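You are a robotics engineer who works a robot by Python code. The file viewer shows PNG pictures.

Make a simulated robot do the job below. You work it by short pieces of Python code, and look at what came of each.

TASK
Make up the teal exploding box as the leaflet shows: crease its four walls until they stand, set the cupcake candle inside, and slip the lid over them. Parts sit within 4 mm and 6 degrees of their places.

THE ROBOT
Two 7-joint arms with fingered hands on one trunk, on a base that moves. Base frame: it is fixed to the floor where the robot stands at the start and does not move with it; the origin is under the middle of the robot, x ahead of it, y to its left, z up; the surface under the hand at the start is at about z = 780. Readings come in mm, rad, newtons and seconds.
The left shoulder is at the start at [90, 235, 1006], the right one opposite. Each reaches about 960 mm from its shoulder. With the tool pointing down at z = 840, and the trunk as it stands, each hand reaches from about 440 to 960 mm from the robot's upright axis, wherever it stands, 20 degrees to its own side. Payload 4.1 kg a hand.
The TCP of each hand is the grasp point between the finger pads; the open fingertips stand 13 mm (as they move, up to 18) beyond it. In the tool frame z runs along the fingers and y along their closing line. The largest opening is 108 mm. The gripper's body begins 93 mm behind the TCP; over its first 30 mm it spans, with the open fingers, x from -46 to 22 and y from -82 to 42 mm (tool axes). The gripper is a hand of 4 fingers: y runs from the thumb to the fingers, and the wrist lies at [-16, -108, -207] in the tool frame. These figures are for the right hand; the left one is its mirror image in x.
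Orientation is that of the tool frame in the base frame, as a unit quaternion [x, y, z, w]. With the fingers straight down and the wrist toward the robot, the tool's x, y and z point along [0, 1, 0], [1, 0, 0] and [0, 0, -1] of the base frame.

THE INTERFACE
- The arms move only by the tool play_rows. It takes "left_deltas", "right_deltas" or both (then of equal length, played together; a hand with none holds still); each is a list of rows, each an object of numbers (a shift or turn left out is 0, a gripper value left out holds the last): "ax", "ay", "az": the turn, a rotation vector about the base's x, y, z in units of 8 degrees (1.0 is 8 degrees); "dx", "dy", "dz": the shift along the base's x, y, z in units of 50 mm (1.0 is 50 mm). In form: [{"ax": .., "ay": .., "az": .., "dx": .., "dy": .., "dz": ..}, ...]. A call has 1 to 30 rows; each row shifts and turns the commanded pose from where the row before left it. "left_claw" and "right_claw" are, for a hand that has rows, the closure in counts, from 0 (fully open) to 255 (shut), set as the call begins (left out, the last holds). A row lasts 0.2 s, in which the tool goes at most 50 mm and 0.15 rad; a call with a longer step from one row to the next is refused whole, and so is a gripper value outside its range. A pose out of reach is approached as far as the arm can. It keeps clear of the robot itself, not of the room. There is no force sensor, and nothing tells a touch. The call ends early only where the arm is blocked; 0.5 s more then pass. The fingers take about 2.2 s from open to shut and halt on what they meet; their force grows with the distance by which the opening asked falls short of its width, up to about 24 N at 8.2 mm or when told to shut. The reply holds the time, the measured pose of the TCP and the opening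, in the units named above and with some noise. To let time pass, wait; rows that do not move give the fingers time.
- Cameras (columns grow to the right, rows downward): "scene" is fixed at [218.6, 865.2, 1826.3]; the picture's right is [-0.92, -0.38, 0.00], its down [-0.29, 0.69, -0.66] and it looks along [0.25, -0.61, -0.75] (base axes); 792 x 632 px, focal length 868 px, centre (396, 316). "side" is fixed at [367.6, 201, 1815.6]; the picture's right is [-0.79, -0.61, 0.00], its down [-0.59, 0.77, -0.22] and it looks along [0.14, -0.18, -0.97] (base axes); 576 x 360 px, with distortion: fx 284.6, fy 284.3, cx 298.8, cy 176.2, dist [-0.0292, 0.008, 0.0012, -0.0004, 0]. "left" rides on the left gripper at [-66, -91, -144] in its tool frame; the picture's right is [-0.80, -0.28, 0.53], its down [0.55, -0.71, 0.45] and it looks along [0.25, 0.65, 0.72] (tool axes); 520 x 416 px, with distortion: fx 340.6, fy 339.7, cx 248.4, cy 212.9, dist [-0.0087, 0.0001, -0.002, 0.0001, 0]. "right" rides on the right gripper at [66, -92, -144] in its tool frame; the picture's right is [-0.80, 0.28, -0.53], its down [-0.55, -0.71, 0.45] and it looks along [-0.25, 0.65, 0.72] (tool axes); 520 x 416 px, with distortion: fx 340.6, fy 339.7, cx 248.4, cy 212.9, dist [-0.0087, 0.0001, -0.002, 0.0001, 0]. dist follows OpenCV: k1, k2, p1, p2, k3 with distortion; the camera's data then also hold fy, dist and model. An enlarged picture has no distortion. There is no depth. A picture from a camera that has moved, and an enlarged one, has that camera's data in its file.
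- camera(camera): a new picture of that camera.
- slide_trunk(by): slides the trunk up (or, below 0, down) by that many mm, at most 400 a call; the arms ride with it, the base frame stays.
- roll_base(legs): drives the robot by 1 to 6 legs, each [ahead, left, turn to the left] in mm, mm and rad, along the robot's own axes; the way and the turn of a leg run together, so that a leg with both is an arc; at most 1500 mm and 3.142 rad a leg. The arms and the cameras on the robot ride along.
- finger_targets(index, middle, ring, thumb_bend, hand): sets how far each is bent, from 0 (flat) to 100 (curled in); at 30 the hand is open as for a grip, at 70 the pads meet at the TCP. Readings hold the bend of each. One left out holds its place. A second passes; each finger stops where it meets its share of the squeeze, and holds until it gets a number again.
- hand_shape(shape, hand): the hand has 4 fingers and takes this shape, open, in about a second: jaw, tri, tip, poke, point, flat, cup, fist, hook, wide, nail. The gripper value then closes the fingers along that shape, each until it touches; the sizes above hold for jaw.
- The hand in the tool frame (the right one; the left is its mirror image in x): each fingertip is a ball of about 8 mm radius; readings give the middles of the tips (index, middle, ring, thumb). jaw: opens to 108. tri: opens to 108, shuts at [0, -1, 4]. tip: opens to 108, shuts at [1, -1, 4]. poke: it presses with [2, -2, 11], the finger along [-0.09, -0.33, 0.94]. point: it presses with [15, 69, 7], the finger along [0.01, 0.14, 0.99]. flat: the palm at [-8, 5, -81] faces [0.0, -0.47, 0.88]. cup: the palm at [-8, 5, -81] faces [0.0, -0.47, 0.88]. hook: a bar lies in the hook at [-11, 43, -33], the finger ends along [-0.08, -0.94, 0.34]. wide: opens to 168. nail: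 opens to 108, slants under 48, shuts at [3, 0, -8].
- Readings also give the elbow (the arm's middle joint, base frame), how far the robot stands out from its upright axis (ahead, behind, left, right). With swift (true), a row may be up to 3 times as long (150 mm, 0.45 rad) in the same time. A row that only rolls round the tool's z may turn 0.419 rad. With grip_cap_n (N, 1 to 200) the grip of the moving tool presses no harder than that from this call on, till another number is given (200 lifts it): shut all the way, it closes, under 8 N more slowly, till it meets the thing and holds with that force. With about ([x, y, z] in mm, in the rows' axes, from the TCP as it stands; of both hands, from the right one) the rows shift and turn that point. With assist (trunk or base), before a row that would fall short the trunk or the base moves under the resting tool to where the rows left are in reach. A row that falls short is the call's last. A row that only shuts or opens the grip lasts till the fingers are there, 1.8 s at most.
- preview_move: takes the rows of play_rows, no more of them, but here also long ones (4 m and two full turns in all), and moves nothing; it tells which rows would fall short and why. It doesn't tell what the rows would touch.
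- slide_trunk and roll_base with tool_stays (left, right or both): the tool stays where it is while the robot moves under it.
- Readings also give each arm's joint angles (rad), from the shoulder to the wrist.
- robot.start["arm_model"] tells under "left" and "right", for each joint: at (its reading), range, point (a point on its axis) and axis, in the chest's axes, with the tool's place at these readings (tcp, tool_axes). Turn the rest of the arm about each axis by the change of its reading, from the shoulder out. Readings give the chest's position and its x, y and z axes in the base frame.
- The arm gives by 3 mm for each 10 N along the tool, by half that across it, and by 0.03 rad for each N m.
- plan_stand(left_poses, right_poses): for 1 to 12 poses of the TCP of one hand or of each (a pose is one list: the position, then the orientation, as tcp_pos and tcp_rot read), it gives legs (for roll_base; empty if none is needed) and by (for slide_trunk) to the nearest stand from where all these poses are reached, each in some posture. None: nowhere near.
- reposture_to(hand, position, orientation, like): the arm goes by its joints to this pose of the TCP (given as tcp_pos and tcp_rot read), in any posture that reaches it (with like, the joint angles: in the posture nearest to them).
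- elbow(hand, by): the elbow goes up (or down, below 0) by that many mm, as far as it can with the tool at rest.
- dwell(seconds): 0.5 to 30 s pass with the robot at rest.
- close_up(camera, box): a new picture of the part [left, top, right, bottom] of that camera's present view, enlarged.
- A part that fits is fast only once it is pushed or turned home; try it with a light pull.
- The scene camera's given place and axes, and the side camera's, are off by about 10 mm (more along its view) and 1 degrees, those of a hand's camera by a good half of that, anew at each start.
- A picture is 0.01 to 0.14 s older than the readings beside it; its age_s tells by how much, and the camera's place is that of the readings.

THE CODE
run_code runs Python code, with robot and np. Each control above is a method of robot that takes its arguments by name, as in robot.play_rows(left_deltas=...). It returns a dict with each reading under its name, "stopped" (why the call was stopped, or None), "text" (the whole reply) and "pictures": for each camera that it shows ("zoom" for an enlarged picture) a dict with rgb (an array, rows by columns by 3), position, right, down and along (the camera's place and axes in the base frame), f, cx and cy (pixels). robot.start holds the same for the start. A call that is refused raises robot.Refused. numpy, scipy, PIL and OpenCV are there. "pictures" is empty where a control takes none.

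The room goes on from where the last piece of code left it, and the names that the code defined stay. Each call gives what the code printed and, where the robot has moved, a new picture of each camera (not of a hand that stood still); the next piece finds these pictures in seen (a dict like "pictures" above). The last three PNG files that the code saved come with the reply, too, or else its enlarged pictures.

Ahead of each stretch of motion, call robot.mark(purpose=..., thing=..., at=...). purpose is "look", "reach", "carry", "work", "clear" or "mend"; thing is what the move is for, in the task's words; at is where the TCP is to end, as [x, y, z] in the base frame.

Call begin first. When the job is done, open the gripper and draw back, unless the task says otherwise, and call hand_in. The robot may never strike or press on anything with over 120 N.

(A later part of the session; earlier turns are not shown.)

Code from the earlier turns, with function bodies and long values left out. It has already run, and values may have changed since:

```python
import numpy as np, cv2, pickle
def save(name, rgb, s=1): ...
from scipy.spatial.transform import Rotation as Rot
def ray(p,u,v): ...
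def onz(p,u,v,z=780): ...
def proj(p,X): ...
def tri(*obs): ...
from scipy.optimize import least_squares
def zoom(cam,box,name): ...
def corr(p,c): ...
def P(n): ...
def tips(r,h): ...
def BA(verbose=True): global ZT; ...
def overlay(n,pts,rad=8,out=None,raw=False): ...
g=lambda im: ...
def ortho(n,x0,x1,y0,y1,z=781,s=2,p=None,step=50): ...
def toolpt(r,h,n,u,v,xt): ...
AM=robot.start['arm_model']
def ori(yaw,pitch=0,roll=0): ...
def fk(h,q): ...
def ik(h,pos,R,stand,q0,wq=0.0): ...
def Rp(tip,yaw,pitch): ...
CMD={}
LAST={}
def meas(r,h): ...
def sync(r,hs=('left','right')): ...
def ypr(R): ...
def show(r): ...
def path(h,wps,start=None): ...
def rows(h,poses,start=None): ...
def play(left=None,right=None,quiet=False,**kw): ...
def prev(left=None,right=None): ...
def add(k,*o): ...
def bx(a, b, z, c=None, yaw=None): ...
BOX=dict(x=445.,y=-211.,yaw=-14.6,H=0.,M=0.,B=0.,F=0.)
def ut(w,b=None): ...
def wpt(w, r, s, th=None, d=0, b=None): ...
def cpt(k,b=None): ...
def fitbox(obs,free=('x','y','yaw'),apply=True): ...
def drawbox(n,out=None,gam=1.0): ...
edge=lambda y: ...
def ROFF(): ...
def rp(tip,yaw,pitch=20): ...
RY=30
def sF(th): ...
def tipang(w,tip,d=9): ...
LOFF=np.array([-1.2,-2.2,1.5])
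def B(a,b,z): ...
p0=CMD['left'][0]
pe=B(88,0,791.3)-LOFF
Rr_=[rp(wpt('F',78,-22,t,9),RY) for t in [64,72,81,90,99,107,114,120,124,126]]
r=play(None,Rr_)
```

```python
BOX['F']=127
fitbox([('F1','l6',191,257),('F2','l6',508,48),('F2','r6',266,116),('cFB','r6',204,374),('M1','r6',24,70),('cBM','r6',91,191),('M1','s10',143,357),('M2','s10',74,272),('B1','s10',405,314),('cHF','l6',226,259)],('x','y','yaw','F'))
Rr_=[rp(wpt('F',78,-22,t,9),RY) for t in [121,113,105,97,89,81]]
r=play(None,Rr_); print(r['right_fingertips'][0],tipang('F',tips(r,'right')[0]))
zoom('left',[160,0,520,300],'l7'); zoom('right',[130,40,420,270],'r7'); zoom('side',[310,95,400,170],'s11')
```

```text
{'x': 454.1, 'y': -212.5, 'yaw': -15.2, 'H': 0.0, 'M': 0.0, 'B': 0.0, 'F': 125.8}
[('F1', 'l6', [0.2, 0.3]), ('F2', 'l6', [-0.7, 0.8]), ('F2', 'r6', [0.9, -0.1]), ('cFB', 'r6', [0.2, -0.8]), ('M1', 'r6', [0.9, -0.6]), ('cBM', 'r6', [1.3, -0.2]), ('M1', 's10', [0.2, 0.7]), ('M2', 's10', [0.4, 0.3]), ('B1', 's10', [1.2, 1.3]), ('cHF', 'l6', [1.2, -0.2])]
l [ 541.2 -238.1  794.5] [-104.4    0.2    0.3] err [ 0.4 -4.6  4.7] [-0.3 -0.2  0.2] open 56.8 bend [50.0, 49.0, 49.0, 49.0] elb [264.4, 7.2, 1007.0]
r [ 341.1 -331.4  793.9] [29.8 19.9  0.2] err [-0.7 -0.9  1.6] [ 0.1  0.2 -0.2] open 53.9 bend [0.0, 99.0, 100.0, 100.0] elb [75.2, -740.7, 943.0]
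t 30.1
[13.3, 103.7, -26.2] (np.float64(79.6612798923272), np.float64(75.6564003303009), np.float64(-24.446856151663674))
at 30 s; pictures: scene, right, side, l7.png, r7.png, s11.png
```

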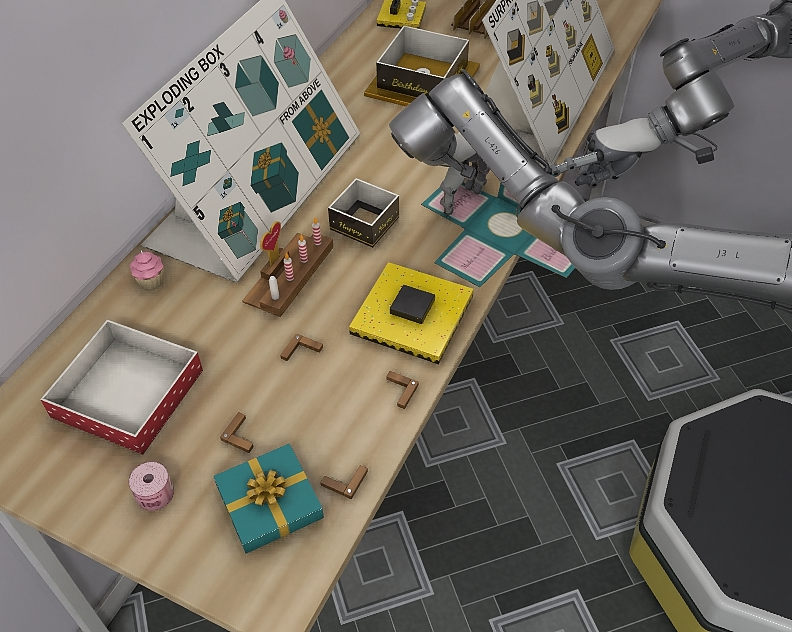

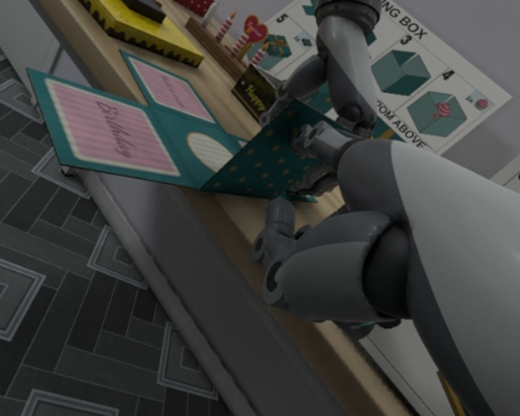

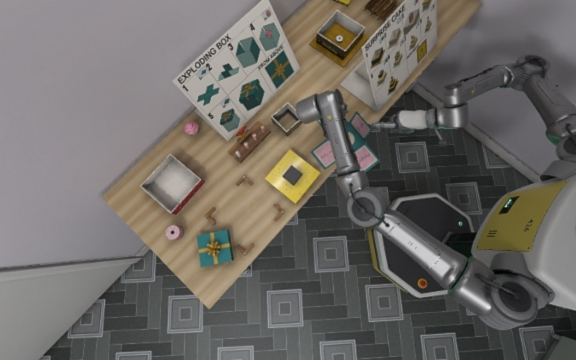

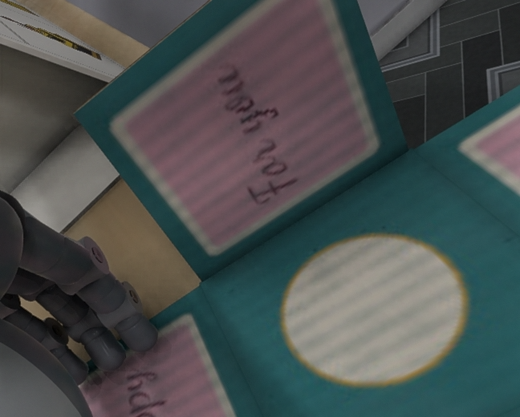

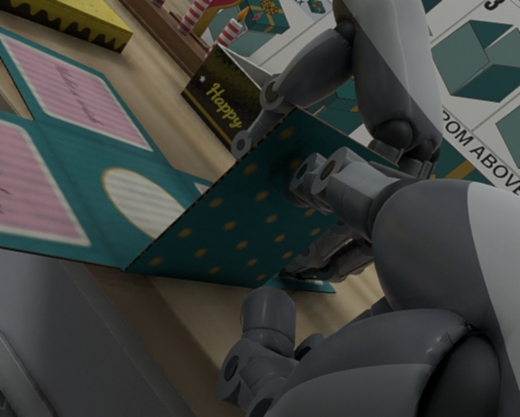

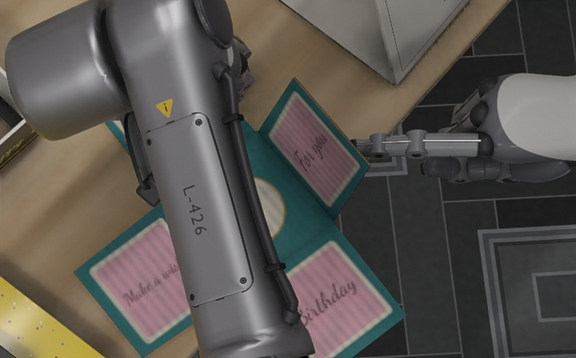

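```python
BOX['F']=85
fitbox([('F1','l7',74,114),('F2','r7',297,106),('cFB','r7',124,269),('F1','s11',294,77),('F2','s11',370,163),('cHF','l7',202,282),('cFB','l7',411,150)],('F',))
zoom('right',[270,90,350,170],'r8')
```

```text
{'x': 454.1, 'y': -212.5, 'yaw': -15.2, 'H': 0.0, 'M': 0.0, 'B': 0.0, 'F': 83.3}
[('F1', 'l7', [-0.1, 0.1]), ('F2', 'r7', [0.4, 0.2]), ('cFB', 'r7', [0.0, -0.1]), ('F1', 's11', [0.1, 0.4]), ('F2', 's11', [0.5, 1.9]), ('cHF', 'l7', [-1.1, 0.5]), ('cFB', 'l7', [-0.5, -0.1])]
at 30 s; pictures: r8.png
```

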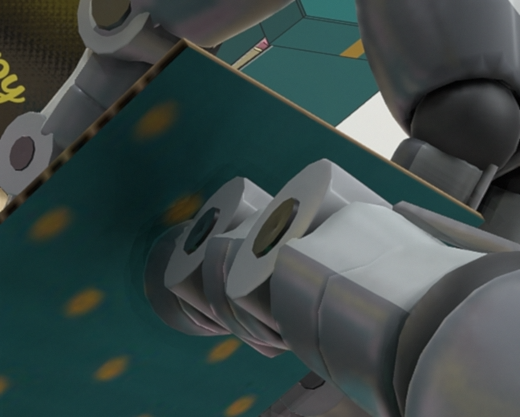

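```python
Rr_=[rp(wpt('F',78,-22,t,9),RY) for t in [88,98,108,117,125,131,135,136.5]]
robot.mark(purpose='work',thing='first wall of the teal exploding box',at=Rr_[-1][0].tolist())
r=play(None,Rr_); print(r['right_fingertips'][0],tipang('F',tips(r,'right')[0]),r['left_fingertips'])
zoom('left',[220,60,520,330],'l6'); zoom('right',[130,40,420,270],'r6')
```

```text
l [ 541.  -238.1  794.4] [-104.5    0.2    0.3] err [ 0.2 -4.6  4.6] [-0.3 -0.2  0.1] open 56.8 bend [49.0, 49.0, 49.0, 48.0] elb [263.5, 6.2, 1006.5]
r [ 361.4 -261.6  776.7] [29.8 19.9  0.2] err [ 0.8 -0.1 -0.2] [ 0.1  0.2 -0.2] open 54.5 bend [0.0, 99.0, 100.0, 100.0] elb [117.7, -680.3, 897.4]
t 32.2
[12.1, 103.3, -27.6] (np.float64(137.57381672696215), np.float64(74.33054866988732), np.float64(-22.897959370298327)) [[-8.1, 36.0, 3.8], [10.4, 36.3, 4.0], [28.0, 35.5, 0.3], [3.0, -36.0, 3.4]]
at 32 s; pictures: scene, right, side, l6.png, r6.png
```

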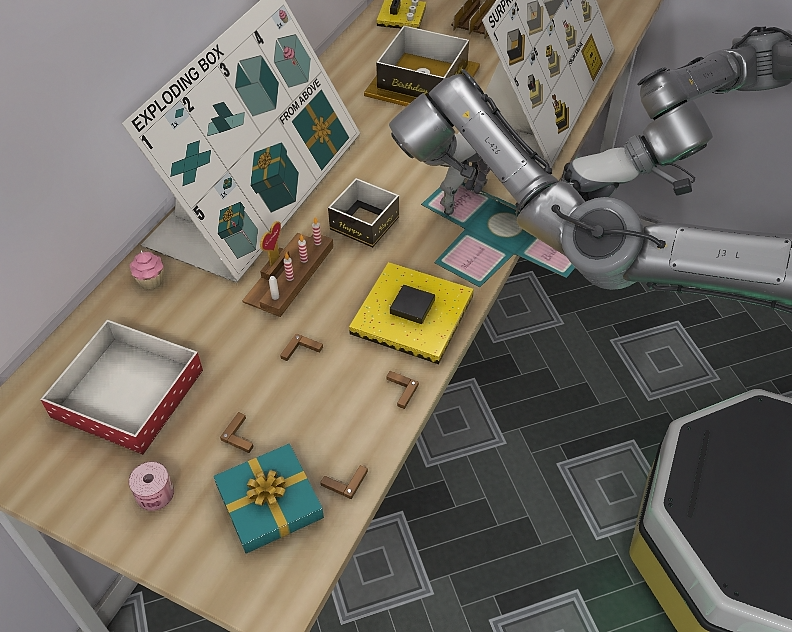

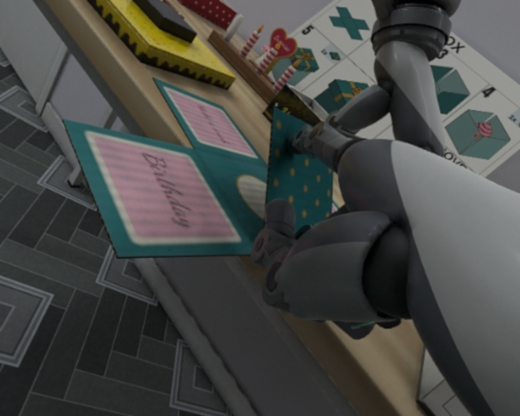

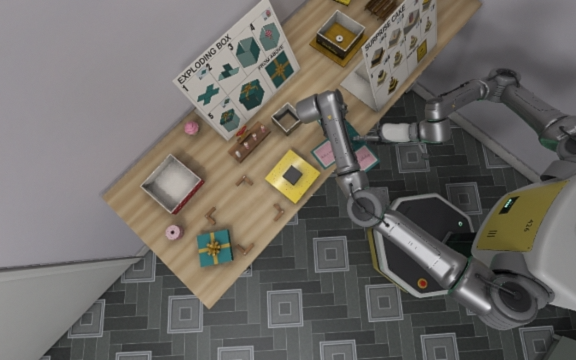

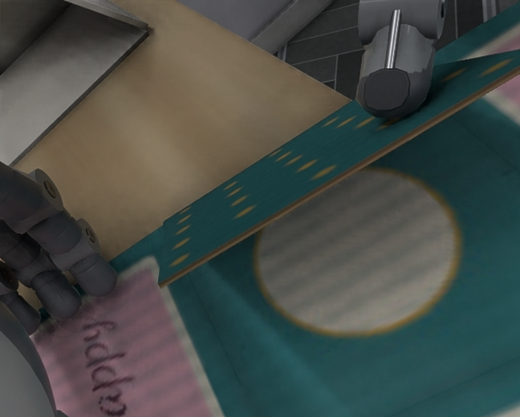

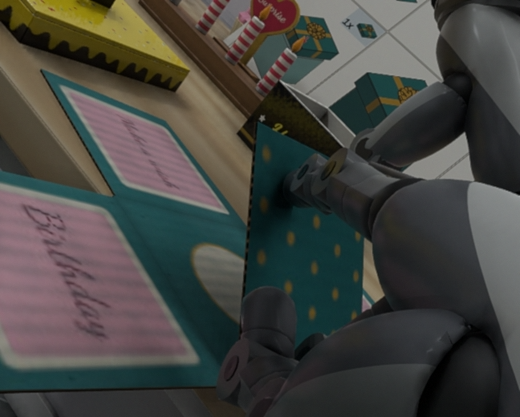

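```python
BOX['F']=136
fitbox([('F1','l6',160,285),('F2','r6',257,121),('M1','r6',42,70),('cBM','r6',113,194),('cHF','l6',163,223)],('F',))
```

```text
{'x': 454.1, 'y': -212.5, 'yaw': -15.2, 'H': 0.0, 'M': 0.0, 'B': 0.0, 'F': 137.2}
[('F1', 'l6', [0.5, 0.7]), ('F2', 'r6', [1.5, 0.1]), ('M1', 'r6', [1.1, -0.5]), ('cBM', 'r6', [2.3, 0.3]), ('cHF', 'l6', [0.1, -0.4])]
at 32 s; pictures: none, as the robot has not moved
```

```python
Rr_=[rp(wpt('F',78,-22,t,9),RY) for t in [132,124,115,106,97,89,81]]
tp=wpt('F',78,-22,81,9)
Rr_+=path('right',[(*rp(tp+[-20,-14,0],RY),20),(*rp(tp+[-60,-20,0],25),22)],start=Rr_[-1])
robot.mark(purpose='clear',thing='first wall of the teal exploding box',at=Rr_[-1][0].tolist())
r=play(None,Rr_)
zoom('left',[160,0,520,300],'l7'); zoom('right',[130,0,420,230],'r7'); zoom('side',[310,95,400,170],'s11')
```

```text
l [ 540.9 -238.3  794.5] [-104.5    0.2    0.3] err [ 0.1 -4.8  4.7] [-0.3 -0.2  0.1] open 56.0 bend [49.0, 49.0, 49.0, 48.0] elb [263.5, 6.2, 1006.5]
r [ 278.1 -343.4  793.4] [25.1 20.2  0.4] err [0.9 0.6 1.1] [ 0.5 -0.   0.2] open 53.6 bend [1.0, 99.0, 100.0, 100.0] elb [37.1, -752.7, 922.9]
t 35.3
at 35 s; pictures: scene, right, side, l7.png, r7.png, s11.png
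```

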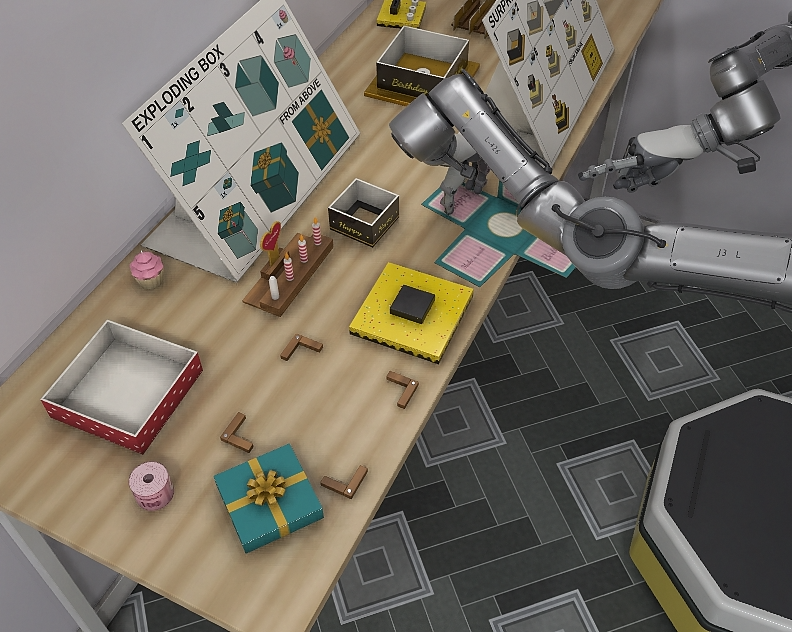

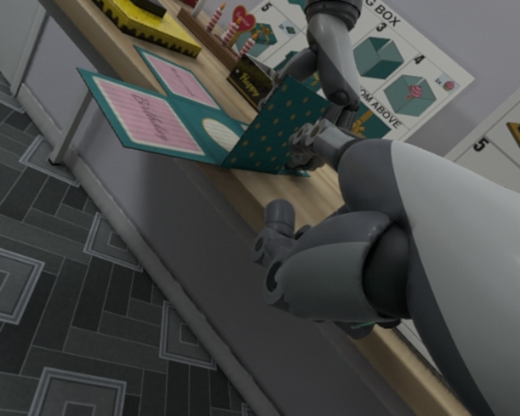

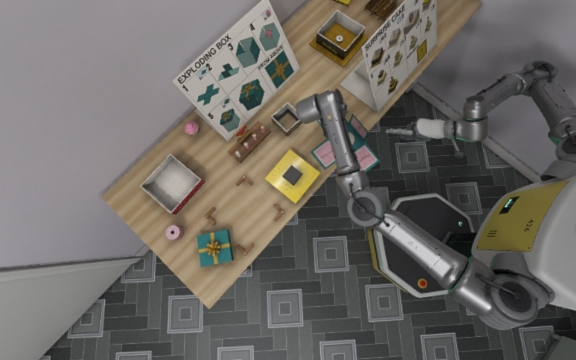

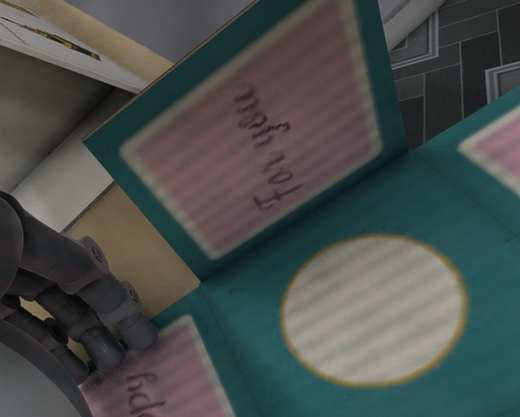

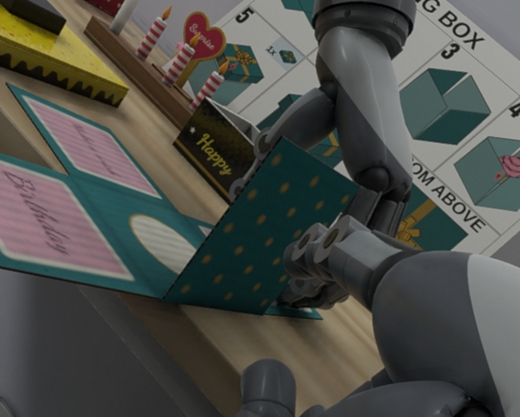

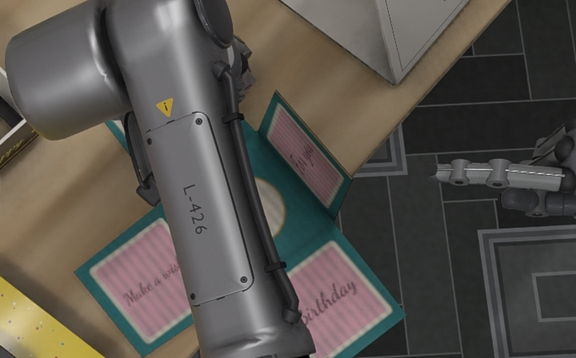

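```python
BOX['F']=92
fitbox([('F1','l7',82,140),('F2','r7',281,136),('F1','r7',361,186),('cFB','r7',162,300),('F1','s11',277,90),('F2','s11',352,178),('cHF','l7',202,282),('cFB','l7',410,151),('M1','r7',6,84),('cBM','r7',67,178)],('F',))
print(tri((P('l7'),82,140),(P('r7'),361,186),(P('s11'),277,90)),cpt('F1'))
print(tri((P('r7'),281,136),(P('s11'),352,178)),cpt('F2'))
```

```text
{'x': 454.1, 'y': -212.5, 'yaw': -15.2, 'H': 0.0, 'M': 0.0, 'B': 0.0, 'F': 93.8}
[('F1', 'l7', [-0.8, 0.1]), ('F2', 'r7', [1.4, -0.3]), ('F1', 'r7', [-0.2, -0.7]), ('cFB', 'r7', [-0.3, -1.1]), ('F1', 's11', [-0.3, 0.1]), ('F2', 's11', [0.8, 0.4]), ('cHF', 'l7', [-2.2, 0.5]), ('cFB', 'l7', [-1.8, -0.5]), ('M1', 'r7', [0.3, -1.6]), ('cBM', 'r7', [1.9, -2.4])]
(array([ 485.2, -266.9,  874.8]), [0.4, 0.3, 0.2]) [ 485.5 -266.4  875.3]
(array([ 400.3, -242.6,  874.5]), [0.7, 0.7]) [ 399.6 -243.1  875.3]
at 35 s; pictures: none, as the robot has not moved
```

```python
g=wpt('F',60,0); gt=g+[0,0,3.5]; RL=ori(BOX['yaw']-90); u,t=ut('F')
LOFF=np.array([0,-3.5,1.7]); p0=CMD['left'][0]
L=path('left',[(p0+[0,0,12],None,8),(gt+t*75-LOFF+[0,0,-6],RL,20),(gt+t*40-LOFF,RL,18),(gt-LOFF,RL,14)])
robot.mark(purpose='reach',thing='standing wall of the teal exploding box',at=gt.tolist())
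r=play(L); print(gt,r['left_fingertips'])
zoom('right',[130,0,420,230],'r7')
```

```text
l [ 439.9 -255.5  846.2] [-104.9   -0.     0.1] err [-2.1 -2.1  3.5] [-0.  -0.1  0.3] open 57.0 bend [49.0, 49.0, 49.0, 49.0] elb [247.5, 85.3, 967.8]
r [ 278.1 -343.4  793.3] [25.1 20.2  0.4] err [0.9 0.6 1. ] [ 0.5 -0.   0.2] open 53.6 bend [1.0, 99.0, 100.0, 100.0] elb [40.3, -754.9, 925.0]
t 37.8
[ 442.  -256.9  844.4] [[-7.8, 36.6, 3.6], [9.7, 36.5, 5.3], [28.0, 35.5, 0.3], [4.2, -37.5, 3.0]]
at 38 s; pictures: scene, left, side, r7.png
```

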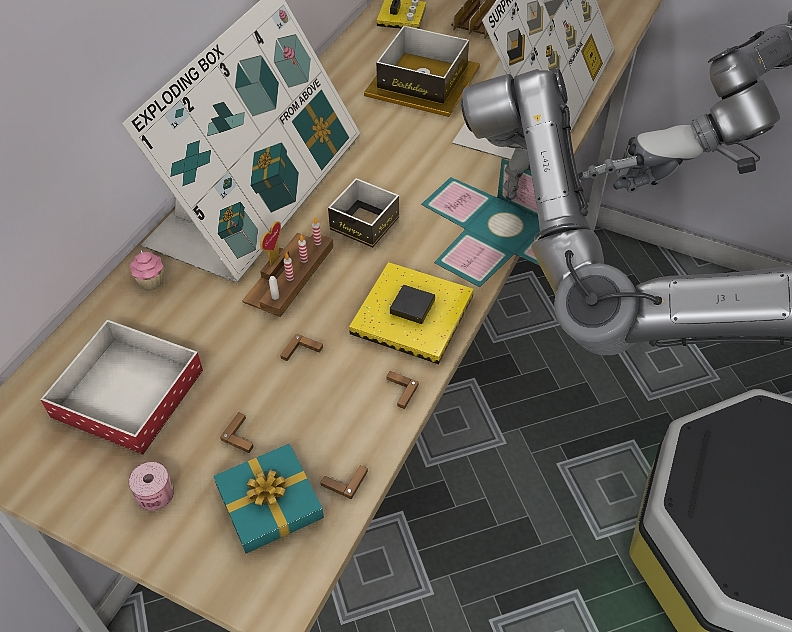

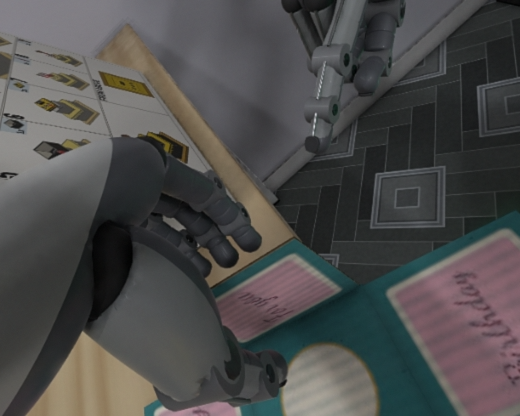

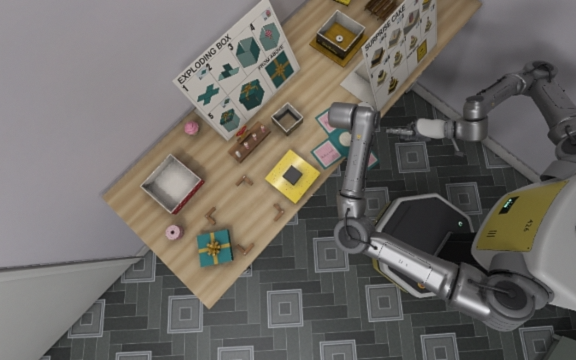

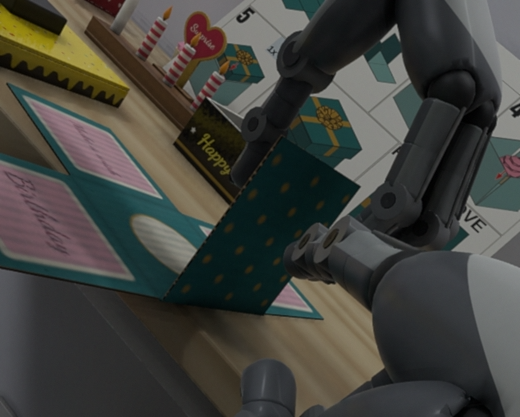

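```python
p0,Q0=CMD['left']
r=play([(p0+[0.5,-0.8,0],Q0)],left_claw=255,grip_cap_n=10); print(r['left_fingertips'])
zoom('right',[130,0,420,230],'r7'); zoom('left',[200,170,440,416],'l7')
```

```text
l [ 440.3 -255.8  845.2] [-104.9   -0.1   -0.1] err [-2.2 -1.6  2.5] [0.1 0.1 0.2] open 0.0 bend [70.0, 71.0, 71.0, 67.0] elb [249.0, 84.0, 970.8]
r [ 278.3 -343.5  793.2] [25.1 20.2  0.3] err [1.1 0.5 0.9] [ 0.3 -0.   0.2] open 53.6 bend [1.0, 99.0, 100.0, 100.0] elb [39.5, -755.0, 927.9]
t 40.5
[[-8.7, 2.5, 4.1], [10.4, 3.3, 4.4], [28.2, 2.1, 1.8], [-0.7, -11.2, 3.3]]
at 40 s; pictures: scene, left, side, r7.png, l7.png
```

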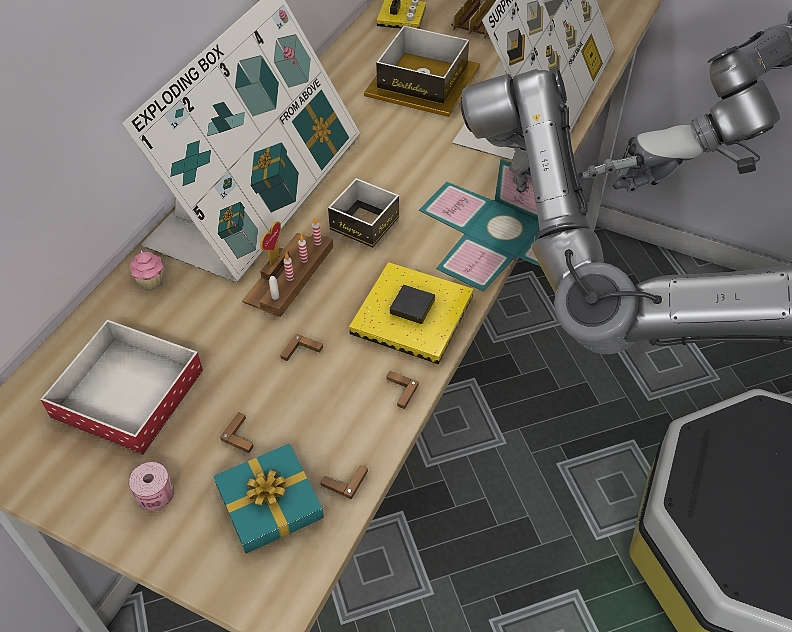

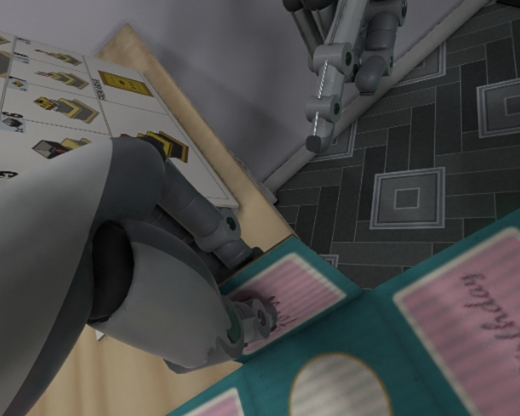

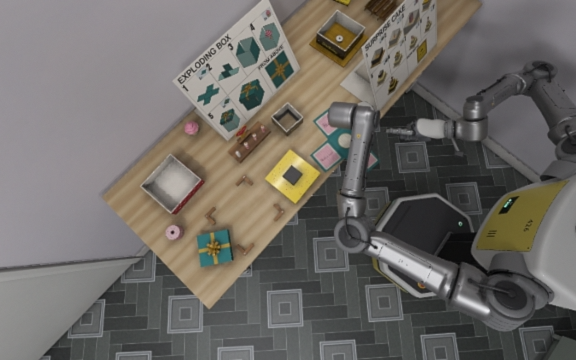

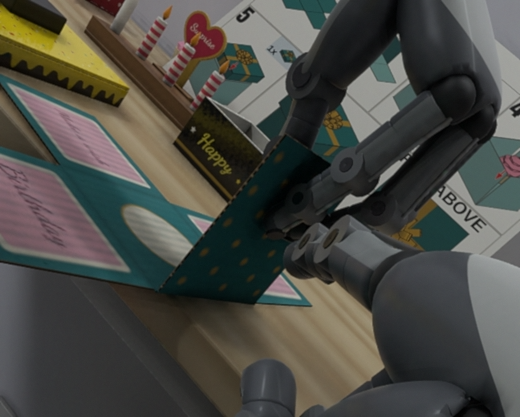

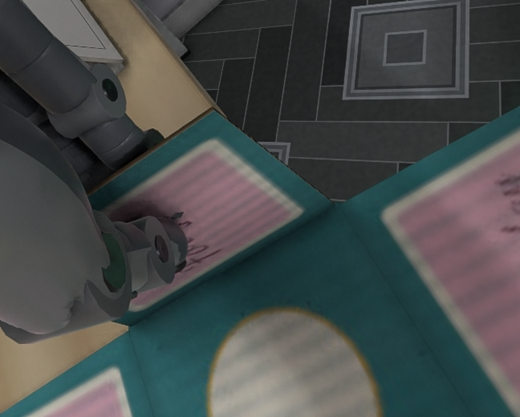

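```python
zoom('scene',[400,150,560,300],'c7')
```

```text
at 40 s; pictures: c7.png
```

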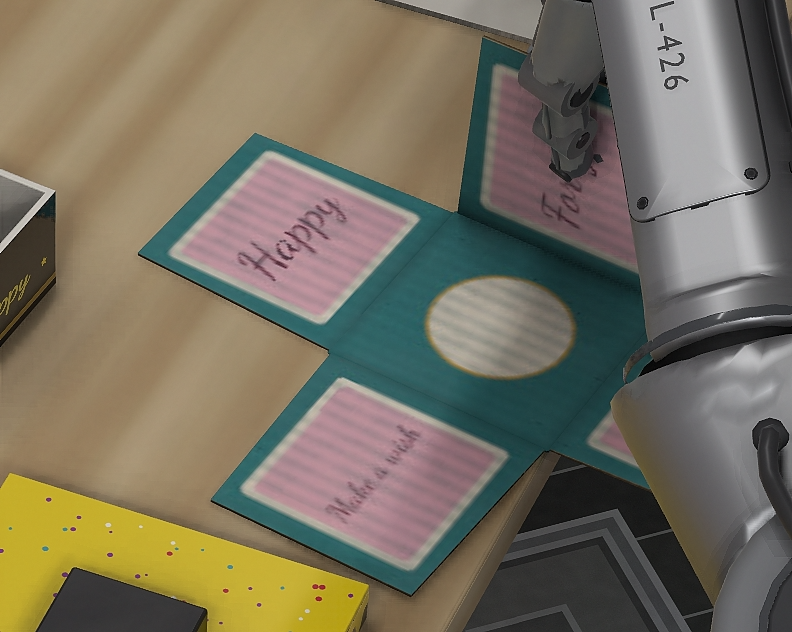

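```python
fitbox([('H1','c7',138,254),('H2','c7',255,133),('M2','c7',212,500),('M1','c7',412,593),('cMH','c7',329,350),('cBM','c7',548,450),('F1','c7',483,36),('F2','r7',283,134),('cFB','r7',159,291),('F2','l7',216,108)],('x','y','yaw','F'))
def turnpath(h,c1,yaw1,n,lift=3):
    p0,Q0=CMD[h]; off=meas(LAST['r'],h)[0]-p0; off[2]=0
    c0=np.array([BOX['x'],BOX['y'],0]); rel=p0+off-c0; out=[]
    for i in range(1,n+1):
        f=i/n; f=0.5*f+0.5*(3*f*f-2*f**3); T=Rot.from_euler('z',(yaw1-BOX['yaw'])*f,degrees=True); g=min(1,2.5*f)
        c=c0+(np.r_[c1,0]-c0)*g; out.append((c+T.apply(rel)-off+[0,0,lift*min(1,i,n-i+0.3)],T*Q0))
    return out
L=turnpath('left',(453,-211),65,16); prev(L); print(L[-1][0],ypr(L[-1][1]))
```

```text
{'x': 453.4, 'y': -205.1, 'yaw': -12.1, 'H': 0.0, 'M': 0.0, 'B': 0.0, 'F': 90.9}
[('H1', 'c7', [0.2, -0.8]), ('H2', 'c7', [-0.5, -0.3]), ('M2', 'c7', [0.5, -0.3]), ('M1', 'c7', [0.2, 1.0]), ('cMH', 'c7', [0.1, -0.1]), ('cBM', 'c7', [-0.4, 0.4]), ('F1', 'c7', [0.6, 0.8]), ('F2', 'r7', [1.0, 0.3]), ('cFB', 'r7', [-0.8, 0.2]), ('F2', 'l7', [-0.2, 1.6])]
left every row is in reach
left fingertips at the last pose, as now bent (base frame): [[499.0, -245.0, 841.0], [508.0, -228.0, 841.0], [515.0, -212.0, 844.0], [490.0, -231.0, 842.0]]
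[ 501.7 -233.5  843.6] [-28.1  -0.    0. ]
at 40 s; pictures: scene, side
```

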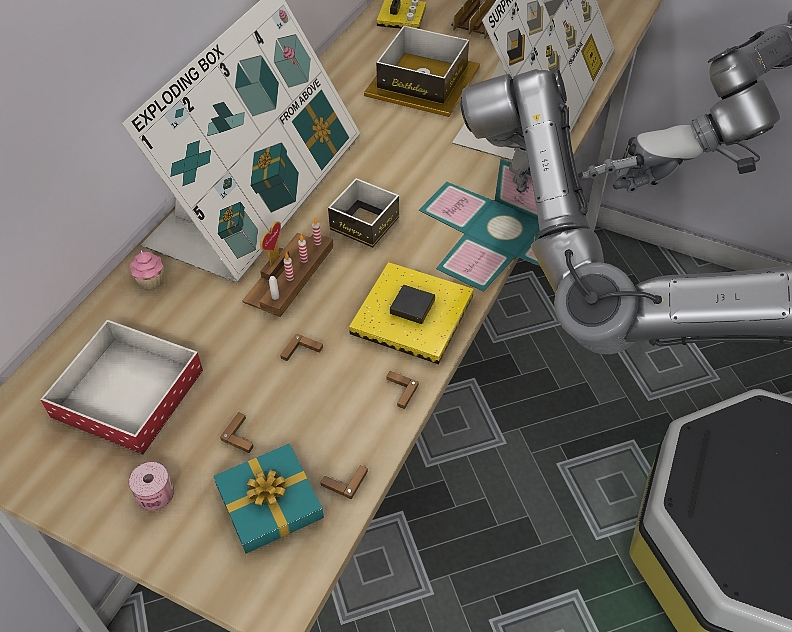

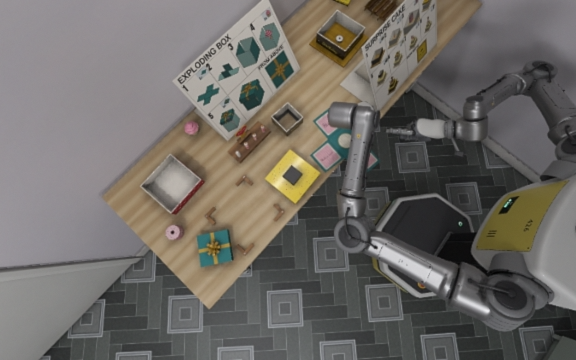

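```python
robot.mark(purpose='work',thing='teal exploding box, turned to bring the next wall over the edge',at=L[-1][0].tolist())
r=play(L); print(r['left_fingertips'])
zoom('scene',[400,150,600,310],'c7'); zoom('right',[60,0,420,290],'r7'); zoom('side',[290,85,400,185],'s11')
```

```text
l [ 500.3 -234.5  845.3] [-28.    0.2   0.1] err [-1.4 -1.   1.7] [ 0.  -0.3  0.1] open 0.0 bend [70.0, 71.0, 72.0, 68.0] elb [227.5, 86.0, 923.6]
r [ 278.3 -343.5  793.2] [25.1 20.2  0.3] err [1.1 0.5 0.9] [ 0.3 -0.   0.2] open 53.6 bend [1.0, 99.0, 100.0, 100.0] elb [39.5, -755.0, 927.9]
t 44.2
[[-9.3, 3.0, 4.3], [9.4, 1.8, 4.1], [28.4, 0.0, 0.2], [-0.7, -9.5, 3.1]]
at 44 s; pictures: scene, left, side, c7.png, r7.png, s11.png
```

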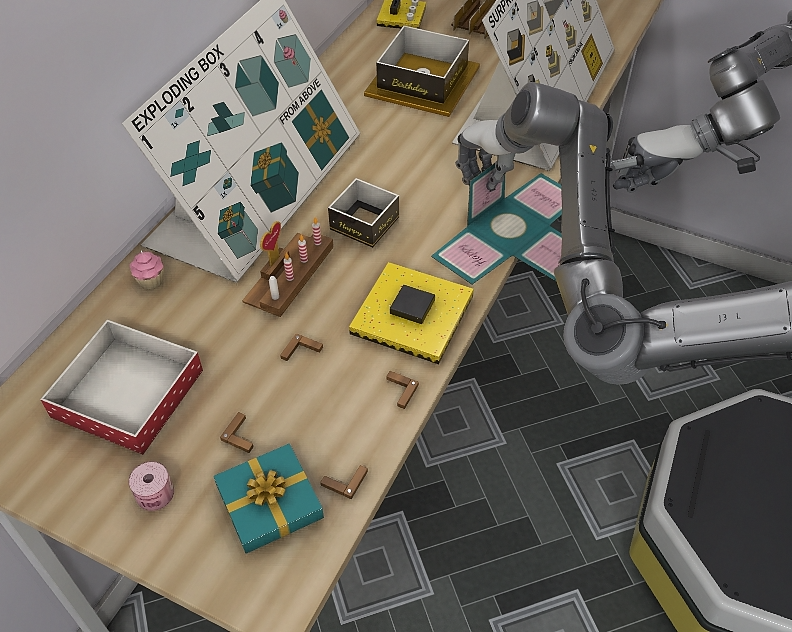

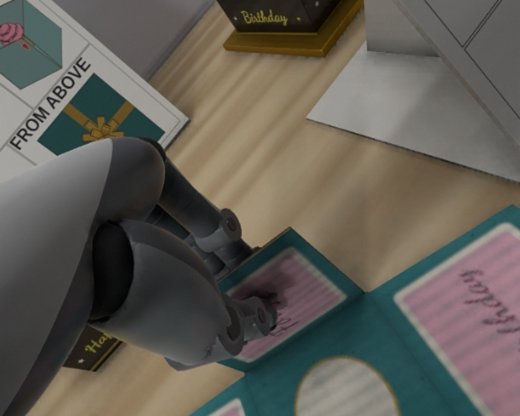

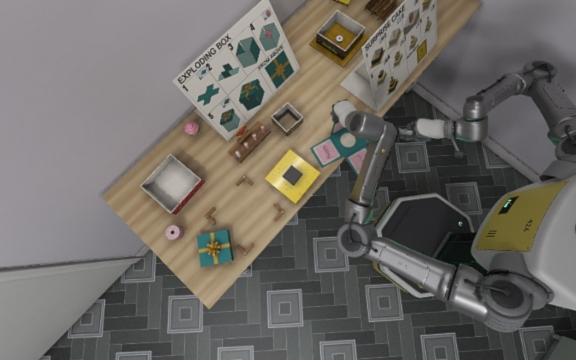

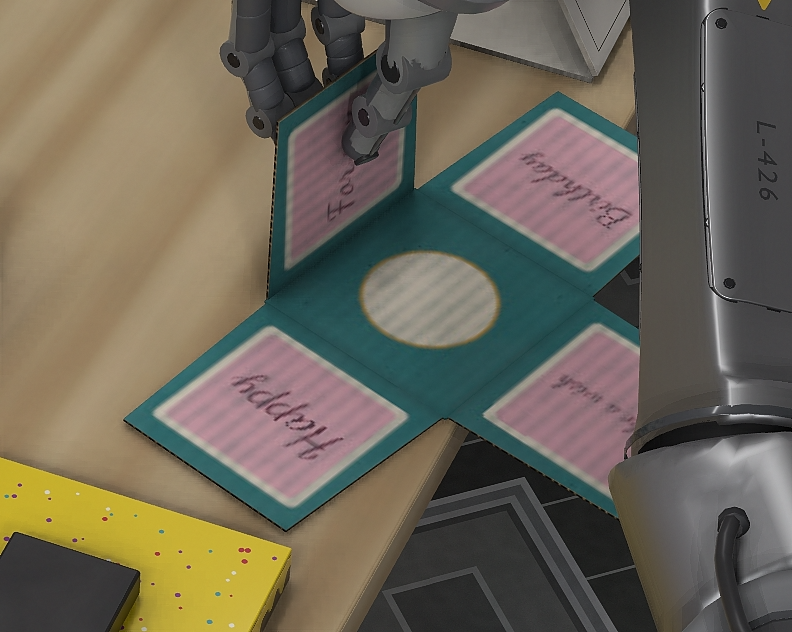

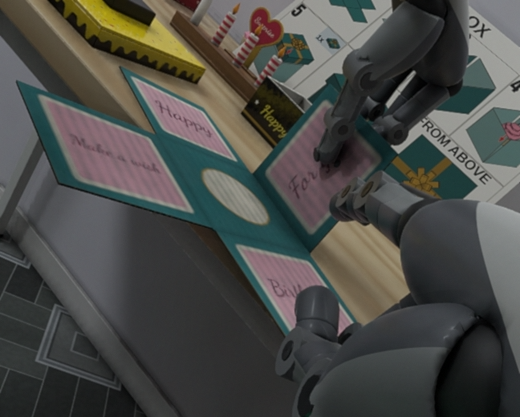

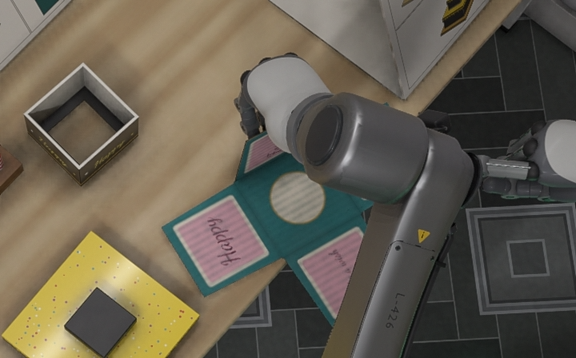

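```python
BOX.update(yaw=65,x=453,y=-211)
fitbox([('H2','c7',124,420),('H1','c7',288,528),('cMH','c7',447,417),('cBM','c7',594,298),('B1','c7',557,92),('F1','c7',281,120),('cHF','c7',267,302),('M2','r7',17,80),('M1','r7',59,182),('H1','r7',121,68)],('x','y','yaw','F'))
LOFF=np.array([-1.4,-1.2,1.7]); p0,Q0=CMD['left']; uH,tH=ut('H')
pe=wpt('H',42,0,0); pe[2]=792.3
L=path('left',[(p0+uH*72,None,24),(np.r_[pe[:2]-ut('M')[0][:2]*18,825]-LOFF,None,22),(np.r_[pe[:2],803]-LOFF,None,15),(np.r_[pe[:2],796]-LOFF,None,4),(pe-LOFF,None,2)])
RY=8
w0=wpt('M',78,-18,0); w0[2]=762; w0[:2]-=50*np.array([np.cos(np.radians(RY)),np.sin(np.radians(RY))])
Rr_=path('right',[(*rp((285,-235,835),18),30),(*rp((280,-175,785),10),25),(*rp(w0,RY),20)])
print(w0,pe); prev(L,Rr_)
```

```text
{'x': 448.1, 'y': -212.3, 'yaw': 67.5, 'H': 0.0, 'M': 0.0, 'B': 0.0, 'F': 87.1}
[('H2', 'c7', [0.7, -0.1]), ('H1', 'c7', [-0.6, 1.1]), ('cMH', 'c7', [-0.6, -0.2]), ('cBM', 'c7', [0.4, -0.0]), ('B1', 'c7', [1.3, 0.2]), ('F1', 'c7', [-0.3, 0.5]), ('cHF', 'c7', [0.2, -1.1]), ('M2', 'r7', [0.9, 0.2]), ('M1', 'r7', [1.2, -0.2]), ('H1', 'r7', [-1.0, -0.7])]
[ 287.2 -153.7  762. ] [ 483.3 -127.3  792.3]
left every row is in reach
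left fingertips at the last pose, as now bent (base frame): [[482.0, -137.0, 786.0], [490.0, -121.0, 787.0], [497.0, -103.0, 791.0], [474.0, -124.0, 788.0]]
right right hand would fall short: row 2, 3, 4, 5, 6, 7, 8, 9, 10 (row 2: joint 4, 7 at its end (1 is at the shoulder); short by 6.0 mm and 0.0 rad; another posture of the arm reaches the last pose; with assist the robot looks for a place from which the rows are in reach)
right fingertips at the last pose, as now bent (base frame): [[285.0, -153.0, 759.0], [175.0, -193.0, 752.0], [171.0, -210.0, 758.0], [221.0, -164.0, 737.0]]
at 44 s; pictures: scene, side
```

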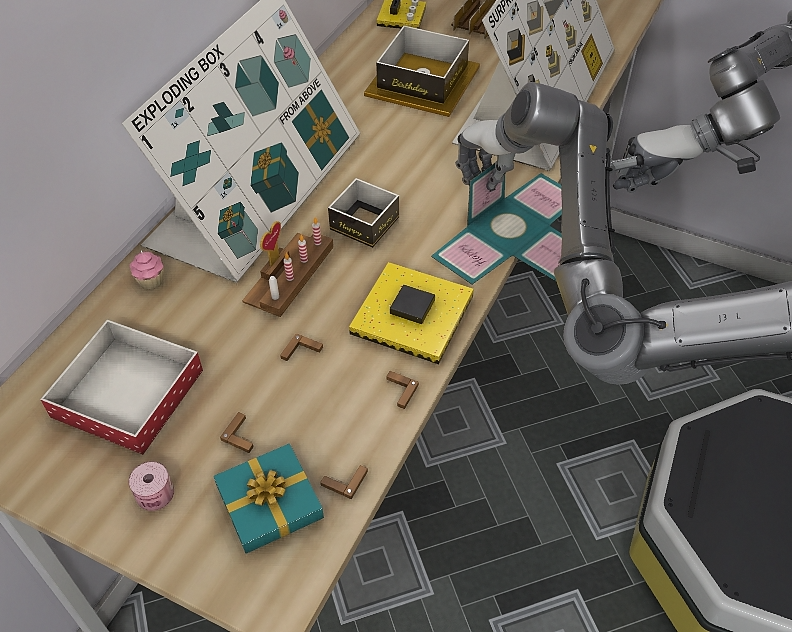

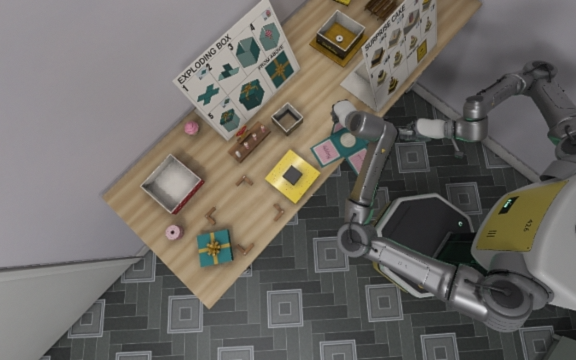

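```python
np.set_printoptions(precision=2)
r=LAST['r']; print(r['right_joint angles'],r['left_joint angles'],r['chest position'],r['robot x, y, heading'])
def stand(r): c=r['chest position']; return (c[0]-5,c[1]-1,np.degrees(r['robot x, y, heading'][2]),c[2]-992.6)
S0=stand(r)
for st_ in [S0,(S0[0]-60,S0[1],S0[2],S0[3])]:
  print(st_)
  for yaw in (8,20,30):
    q=np.array(r['right_joint angles'])
    for tip in [(352,-296,855),(285,-235,835),(290,-165,762),(337,-147,762),(410,-175,860),(460,-195,842)]:
        p,R=Rp(tip,yaw,20); q,e,m,j,el,wr=ik('right',p,R,st_,q); print(yaw,q,'err %.1f marg %.2f j%d'%(e,m,j+1),el.round(),wr.round())
np.set_printoptions(precision=1)
```

```text
[0.475, 1.04, -0.658, 2.457, -2.712, 1.126, -2.246] [0.998, 0.375, -0.813, 1.696, 0.635, -1.449, 0.686] [-193.0, -209.1, 1090.7] [-195.6, -208.6, -0.006]
(-198.0, -210.1, np.float64(-0.34377467707849396), 98.10000000000002)
8 [ 1.63  0.72 -1.95  2.51 -2.85  1.63 -0.9 ] err 0.2 marg 0.00 j4 [ 253. -567. 1164.] [  96. -361.  950.]
8 [ 1.98 -0.02 -2.2   2.45 -2.52  1.71 -0.13] err 0.1 marg 0.07 j4 [ 226. -268. 1198.] [  29. -300.  929.]
8 [ 1.81 -0.11 -2.17  2.16 -2.54  1.68 -0.3 ] err 0.1 marg 0.29 j2 [ 229. -256. 1127.] [  34. -230.  857.]
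8 [ 1.8  -0.01 -2.14  2.06 -2.58  1.57 -0.45] err 0.1 marg 0.28 j5 [ 244. -288. 1139.] [  81. -212.  856.]
8 [ 1.91  0.36 -2.01  2.15 -2.57  1.4  -0.72] err 0.1 marg 0.29 j5 [ 258. -402. 1228.] [ 154. -240.  954.]
8 [ 1.75  0.51 -1.94  2.06 -2.68  1.33 -0.94] err 0.1 marg 0.18 j5 [ 269. -475. 1185.] [ 204. -260.  937.]
20 [ 0.43  0.93 -0.61  2.49 -2.79  1.29 -2.26] err 0.1 marg 0.03 j4 [  36. -733.  886.] [ 115. -413.  950.]
20 [-0.08  0.3  -0.29  2.51 -2.86  1.34 -3.  ] err 22.1 marg 0.00 j4 [-129. -553.  721.] [  70. -370.  921.]
20 [-0.1   0.29 -0.43  2.31 -2.86  1.1  -3.  ] err 43.6 marg 0.00 j5 [-140. -544.  719.] [  84. -336.  857.]
20 [ 0.02  0.24 -0.43  2.19 -2.86  1.11 -3.  ] err 42.9 marg 0.00 j5 [ -91. -527.  717.] [ 131. -316.  857.]
20 [ 1.22  0.75 -1.35  2.25 -2.82  1.38 -1.63] err 0.1 marg 0.04 j5 [ 230. -613. 1035.] [ 173. -292.  955.]
20 [ 1.22  0.8  -1.39  2.11 -2.82  1.19 -1.65] err 0.1 marg 0.04 j5 [ 223. -630. 1044.] [ 223. -312.  937.]
30 [ 0.42  1.06 -0.6   2.39 -2.6   0.99 -2.4 ] err 0.1 marg 0.12 j4 [  22. -765.  927.] [ 139. -452.  949.]
30 [-0.02  0.44 -0.29  2.51 -2.73  1.3  -3.  ] err 1.2 marg 0.00 j4 [-105. -605.  741.] [  73. -392.  929.]
30 [-0.03  0.37 -0.49  2.31 -2.86  1.09 -3.  ] err 14.7 marg 0.00 j5 [-112. -574.  728.] [  90. -338.  858.]
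30 [ 0.08  0.32 -0.49  2.19 -2.86  1.1  -3.  ] err 12.9 marg 0.00 j5 [ -66. -553.  726.] [ 135. -318.  858.]
30 [ 0.89  0.81 -0.99  2.21 -2.73  1.16 -2.12] err 0.1 marg 0.13 j5 [ 168. -665.  951.] [ 197. -331.  955.]
30 [ 0.95  0.86 -1.08  2.05 -2.7   0.96 -2.12] err 0.1 marg 0.16 j5 [ 173. -675.  979.] [ 247. -351.  937.]
(-258.0, -210.1, np.float64(-0.34377467707849396), 98.10000000000002)
8 [ 1.17  0.95 -1.38  2.37 -2.86  1.47 -1.5 ] err 0.1 marg 0.00 j5 [ 132. -680. 1051.] [  96. -361.  950.]
8 [ 1.88  0.28 -2.15  2.37 -2.67  1.61 -0.47] err 0.1 marg 0.14 j4 [ 202. -381. 1205.] [  29. -300.  930.]
8 [ 1.79  0.05 -2.16  2.09 -2.63  1.56 -0.46] err 0.1 marg 0.23 j5 [ 193. -310. 1140.] [  34. -230.  856.]
8 [ 1.76  0.13 -2.12  1.97 -2.65  1.44 -0.61] err 0.1 marg 0.21 j5 [ 202. -340. 1142.] [  81. -212.  856.]
8 [ 1.79  0.48 -1.92  2.01 -2.61  1.29 -0.96] err 0.1 marg 0.25 j5 [ 207. -460. 1201.] [ 154. -240.  954.]
8 [ 1.65  0.58 -1.83  1.89 -2.69  1.2  -1.15] err 0.1 marg 0.18 j5 [ 208. -511. 1158.] [ 204. -260.  937.]
20 [ 0.63  0.99 -0.77  2.32 -2.74  1.16 -2.15] err 0.1 marg 0.12 j5 [  25. -736.  938.] [ 115. -413.  950.]
20 [ 0.31  0.62 -0.54  2.43 -2.86  1.39 -2.51] err 10.4 marg 0.00 j5 [ -42. -651.  797.] [  58. -361.  936.]
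20 [ 0.03  0.26 -0.41  2.19 -2.86  1.11 -3.  ] err 36.0 marg 0.00 j5 [-147. -534.  719.] [  79. -326.  857.]
20 [ 0.15  0.22 -0.4   2.05 -2.86  1.1  -3.  ] err 35.4 marg 0.00 j5 [-100. -517.  723.] [ 125. -307.  857.]
20 [ 1.18  0.75 -1.26  2.07 -2.78  1.23 -1.77] err 0.1 marg 0.09 j5 [ 164. -620. 1024.] [ 173. -292.  955.]
20 [ 1.23  0.78 -1.35  1.92 -2.76  1.04 -1.76] err 0.1 marg 0.10 j5 [ 166. -625. 1043.] [ 223. -312.  937.]
30 [ 0.65  1.11 -0.8   2.22 -2.56  0.86 -2.33] err 0.1 marg 0.29 j4 [  11. -760.  972.] [ 139. -452.  949.]
30 [ 0.5   0.88 -0.74  2.4  -2.77  1.14 -2.33] err 0.1 marg 0.09 j5 [   1. -716.  884.] [  72. -391.  930.]
30 [ 0.09  0.34 -0.46  2.18 -2.86  1.09 -3.  ] err 6.1 marg 0.00 j5 [-124. -561.  729.] [  82. -328.  857.]
30 [ 0.2   0.29 -0.46  2.05 -2.86  1.08 -3.  ] err 4.6 marg 0.00 j5 [ -80. -542.  733.] [ 128. -308.  857.]
30 [ 0.99  0.82 -1.06  2.02 -2.66  1.   -2.14] err 0.1 marg 0.20 j5 [ 128. -658.  982.] [ 197. -331.  955.]
30 [ 1.08  0.85 -1.18  1.85 -2.62  0.8  -2.12] err 0.1 marg 0.24 j5 [ 138. -659. 1012.] [ 247. -351.  937.]
at 44 s; pictures: none, as the robot has not moved
```

```python
def ik_el(h,pos,R,stand,q0,ez):
    x,y,hd,dz=stand; Rc=Rot.from_euler('z',hd,degrees=True).as_matrix(); c=np.array([x,y,992.6+dz])+Rc@[5,1,0]
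    p=Rc.T@(np.array(pos)-c); Rm=Rc.T@R.as_matrix()
    def f(q):
        a,b,pts=fk(h,q); return np.r_[(a-p),200*Rot.from_matrix(b@Rm.T).as_rotvec(),0.3*(pts[3][2]-ez)]
    s=least_squares(f,q0); a,b,pts=fk(h,s.x); rg=np.array(AM[h]['range']); marg=np.minimum(s.x-rg[:,0],rg[:,1]-s.x)
    return s.x,np.linalg.norm(s.fun[:6]),marg.min(),int(marg.argmin())+1,Rc@pts[3]+c
TP=[(285,-235,835),(290,-160,762),(337,-147,762),(410,-175,860),(460,-195,842)]
for st_ in [(-198,-210,0,98),(-198,-210,0,0),(-280,-210,0,0),(-280,-210,0,-60),(-280,-280,0,0),(-280,-280,0,-60),(-260,-330,0,-30),(-260,-330,12,-30)]:
  for yaw in (10,22):
    out=[]
    for ez in(-170,-90,0):
        q=np.array(LAST['r']['right_joint angles']); ms=[]
        for tip in TP:
            p,R=Rp(tip,yaw,20); q,e,m,j,el=ik_el('right',p,R,st_,q,ez); ms.append((round(m,2),j))
        out.append(min(ms))
    print(st_,yaw,[(float(a),b) for a,b in out])
```

```text
(-198, -210, 0, 98) 10 [(-0.29, 5), (-0.13, 5), (-0.02, 4)]
(-198, -210, 0, 98) 22 [(-0.35, 5), (-0.26, 5), (-0.19, 5)]
(-198, -210, 0, 0) 10 [(-0.2, 4), (-0.18, 4), (-0.15, 4)]
(-198, -210, 0, 0) 22 [(-0.2, 4), (-0.21, 4), (-0.21, 4)]
(-280, -210, 0, 0) 10 [(-0.13, 5), (-0.0, 5), (0.03, 4)]
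(-280, -210, 0, 0) 22 [(-0.04, 5), (0.0, 5), (0.02, 4)]
(-280, -210, 0, -60) 10 [(-0.05, 5), (0.01, 4), (0.02, 4)]
(-280, -210, 0, -60) 22 [(0.03, 4), (0.03, 4), (0.03, 4)]
(-280, -280, 0, 0) 10 [(-0.15, 5), (0.02, 5), (0.16, 4)]
(-280, -280, 0, 0) 22 [(-0.08, 5), (0.01, 5), (0.09, 5)]
(-280, -280, 0, -60) 10 [(-0.12, 5), (-0.02, 6), (0.11, 6)]
(-280, -280, 0, -60) 22 [(0.01, 5), (0.1, 4), (0.11, 4)]
(-260, -330, 0, -30) 10 [(-0.17, 5), (-0.05, 6), (0.07, 6)]
(-260, -330, 0, -30) 22 [(-0.08, 5), (0.05, 5), (0.15, 4)]
(-260, -330, 12, -30) 10 [(-0.27, 6), (-0.2, 6), (-0.07, 6)]
(-260, -330, 12, -30) 22 [(-0.09, 5), (-0.01, 4), (-0.0, 4)]
at 44 s; pictures: none, as the robot has not moved
```

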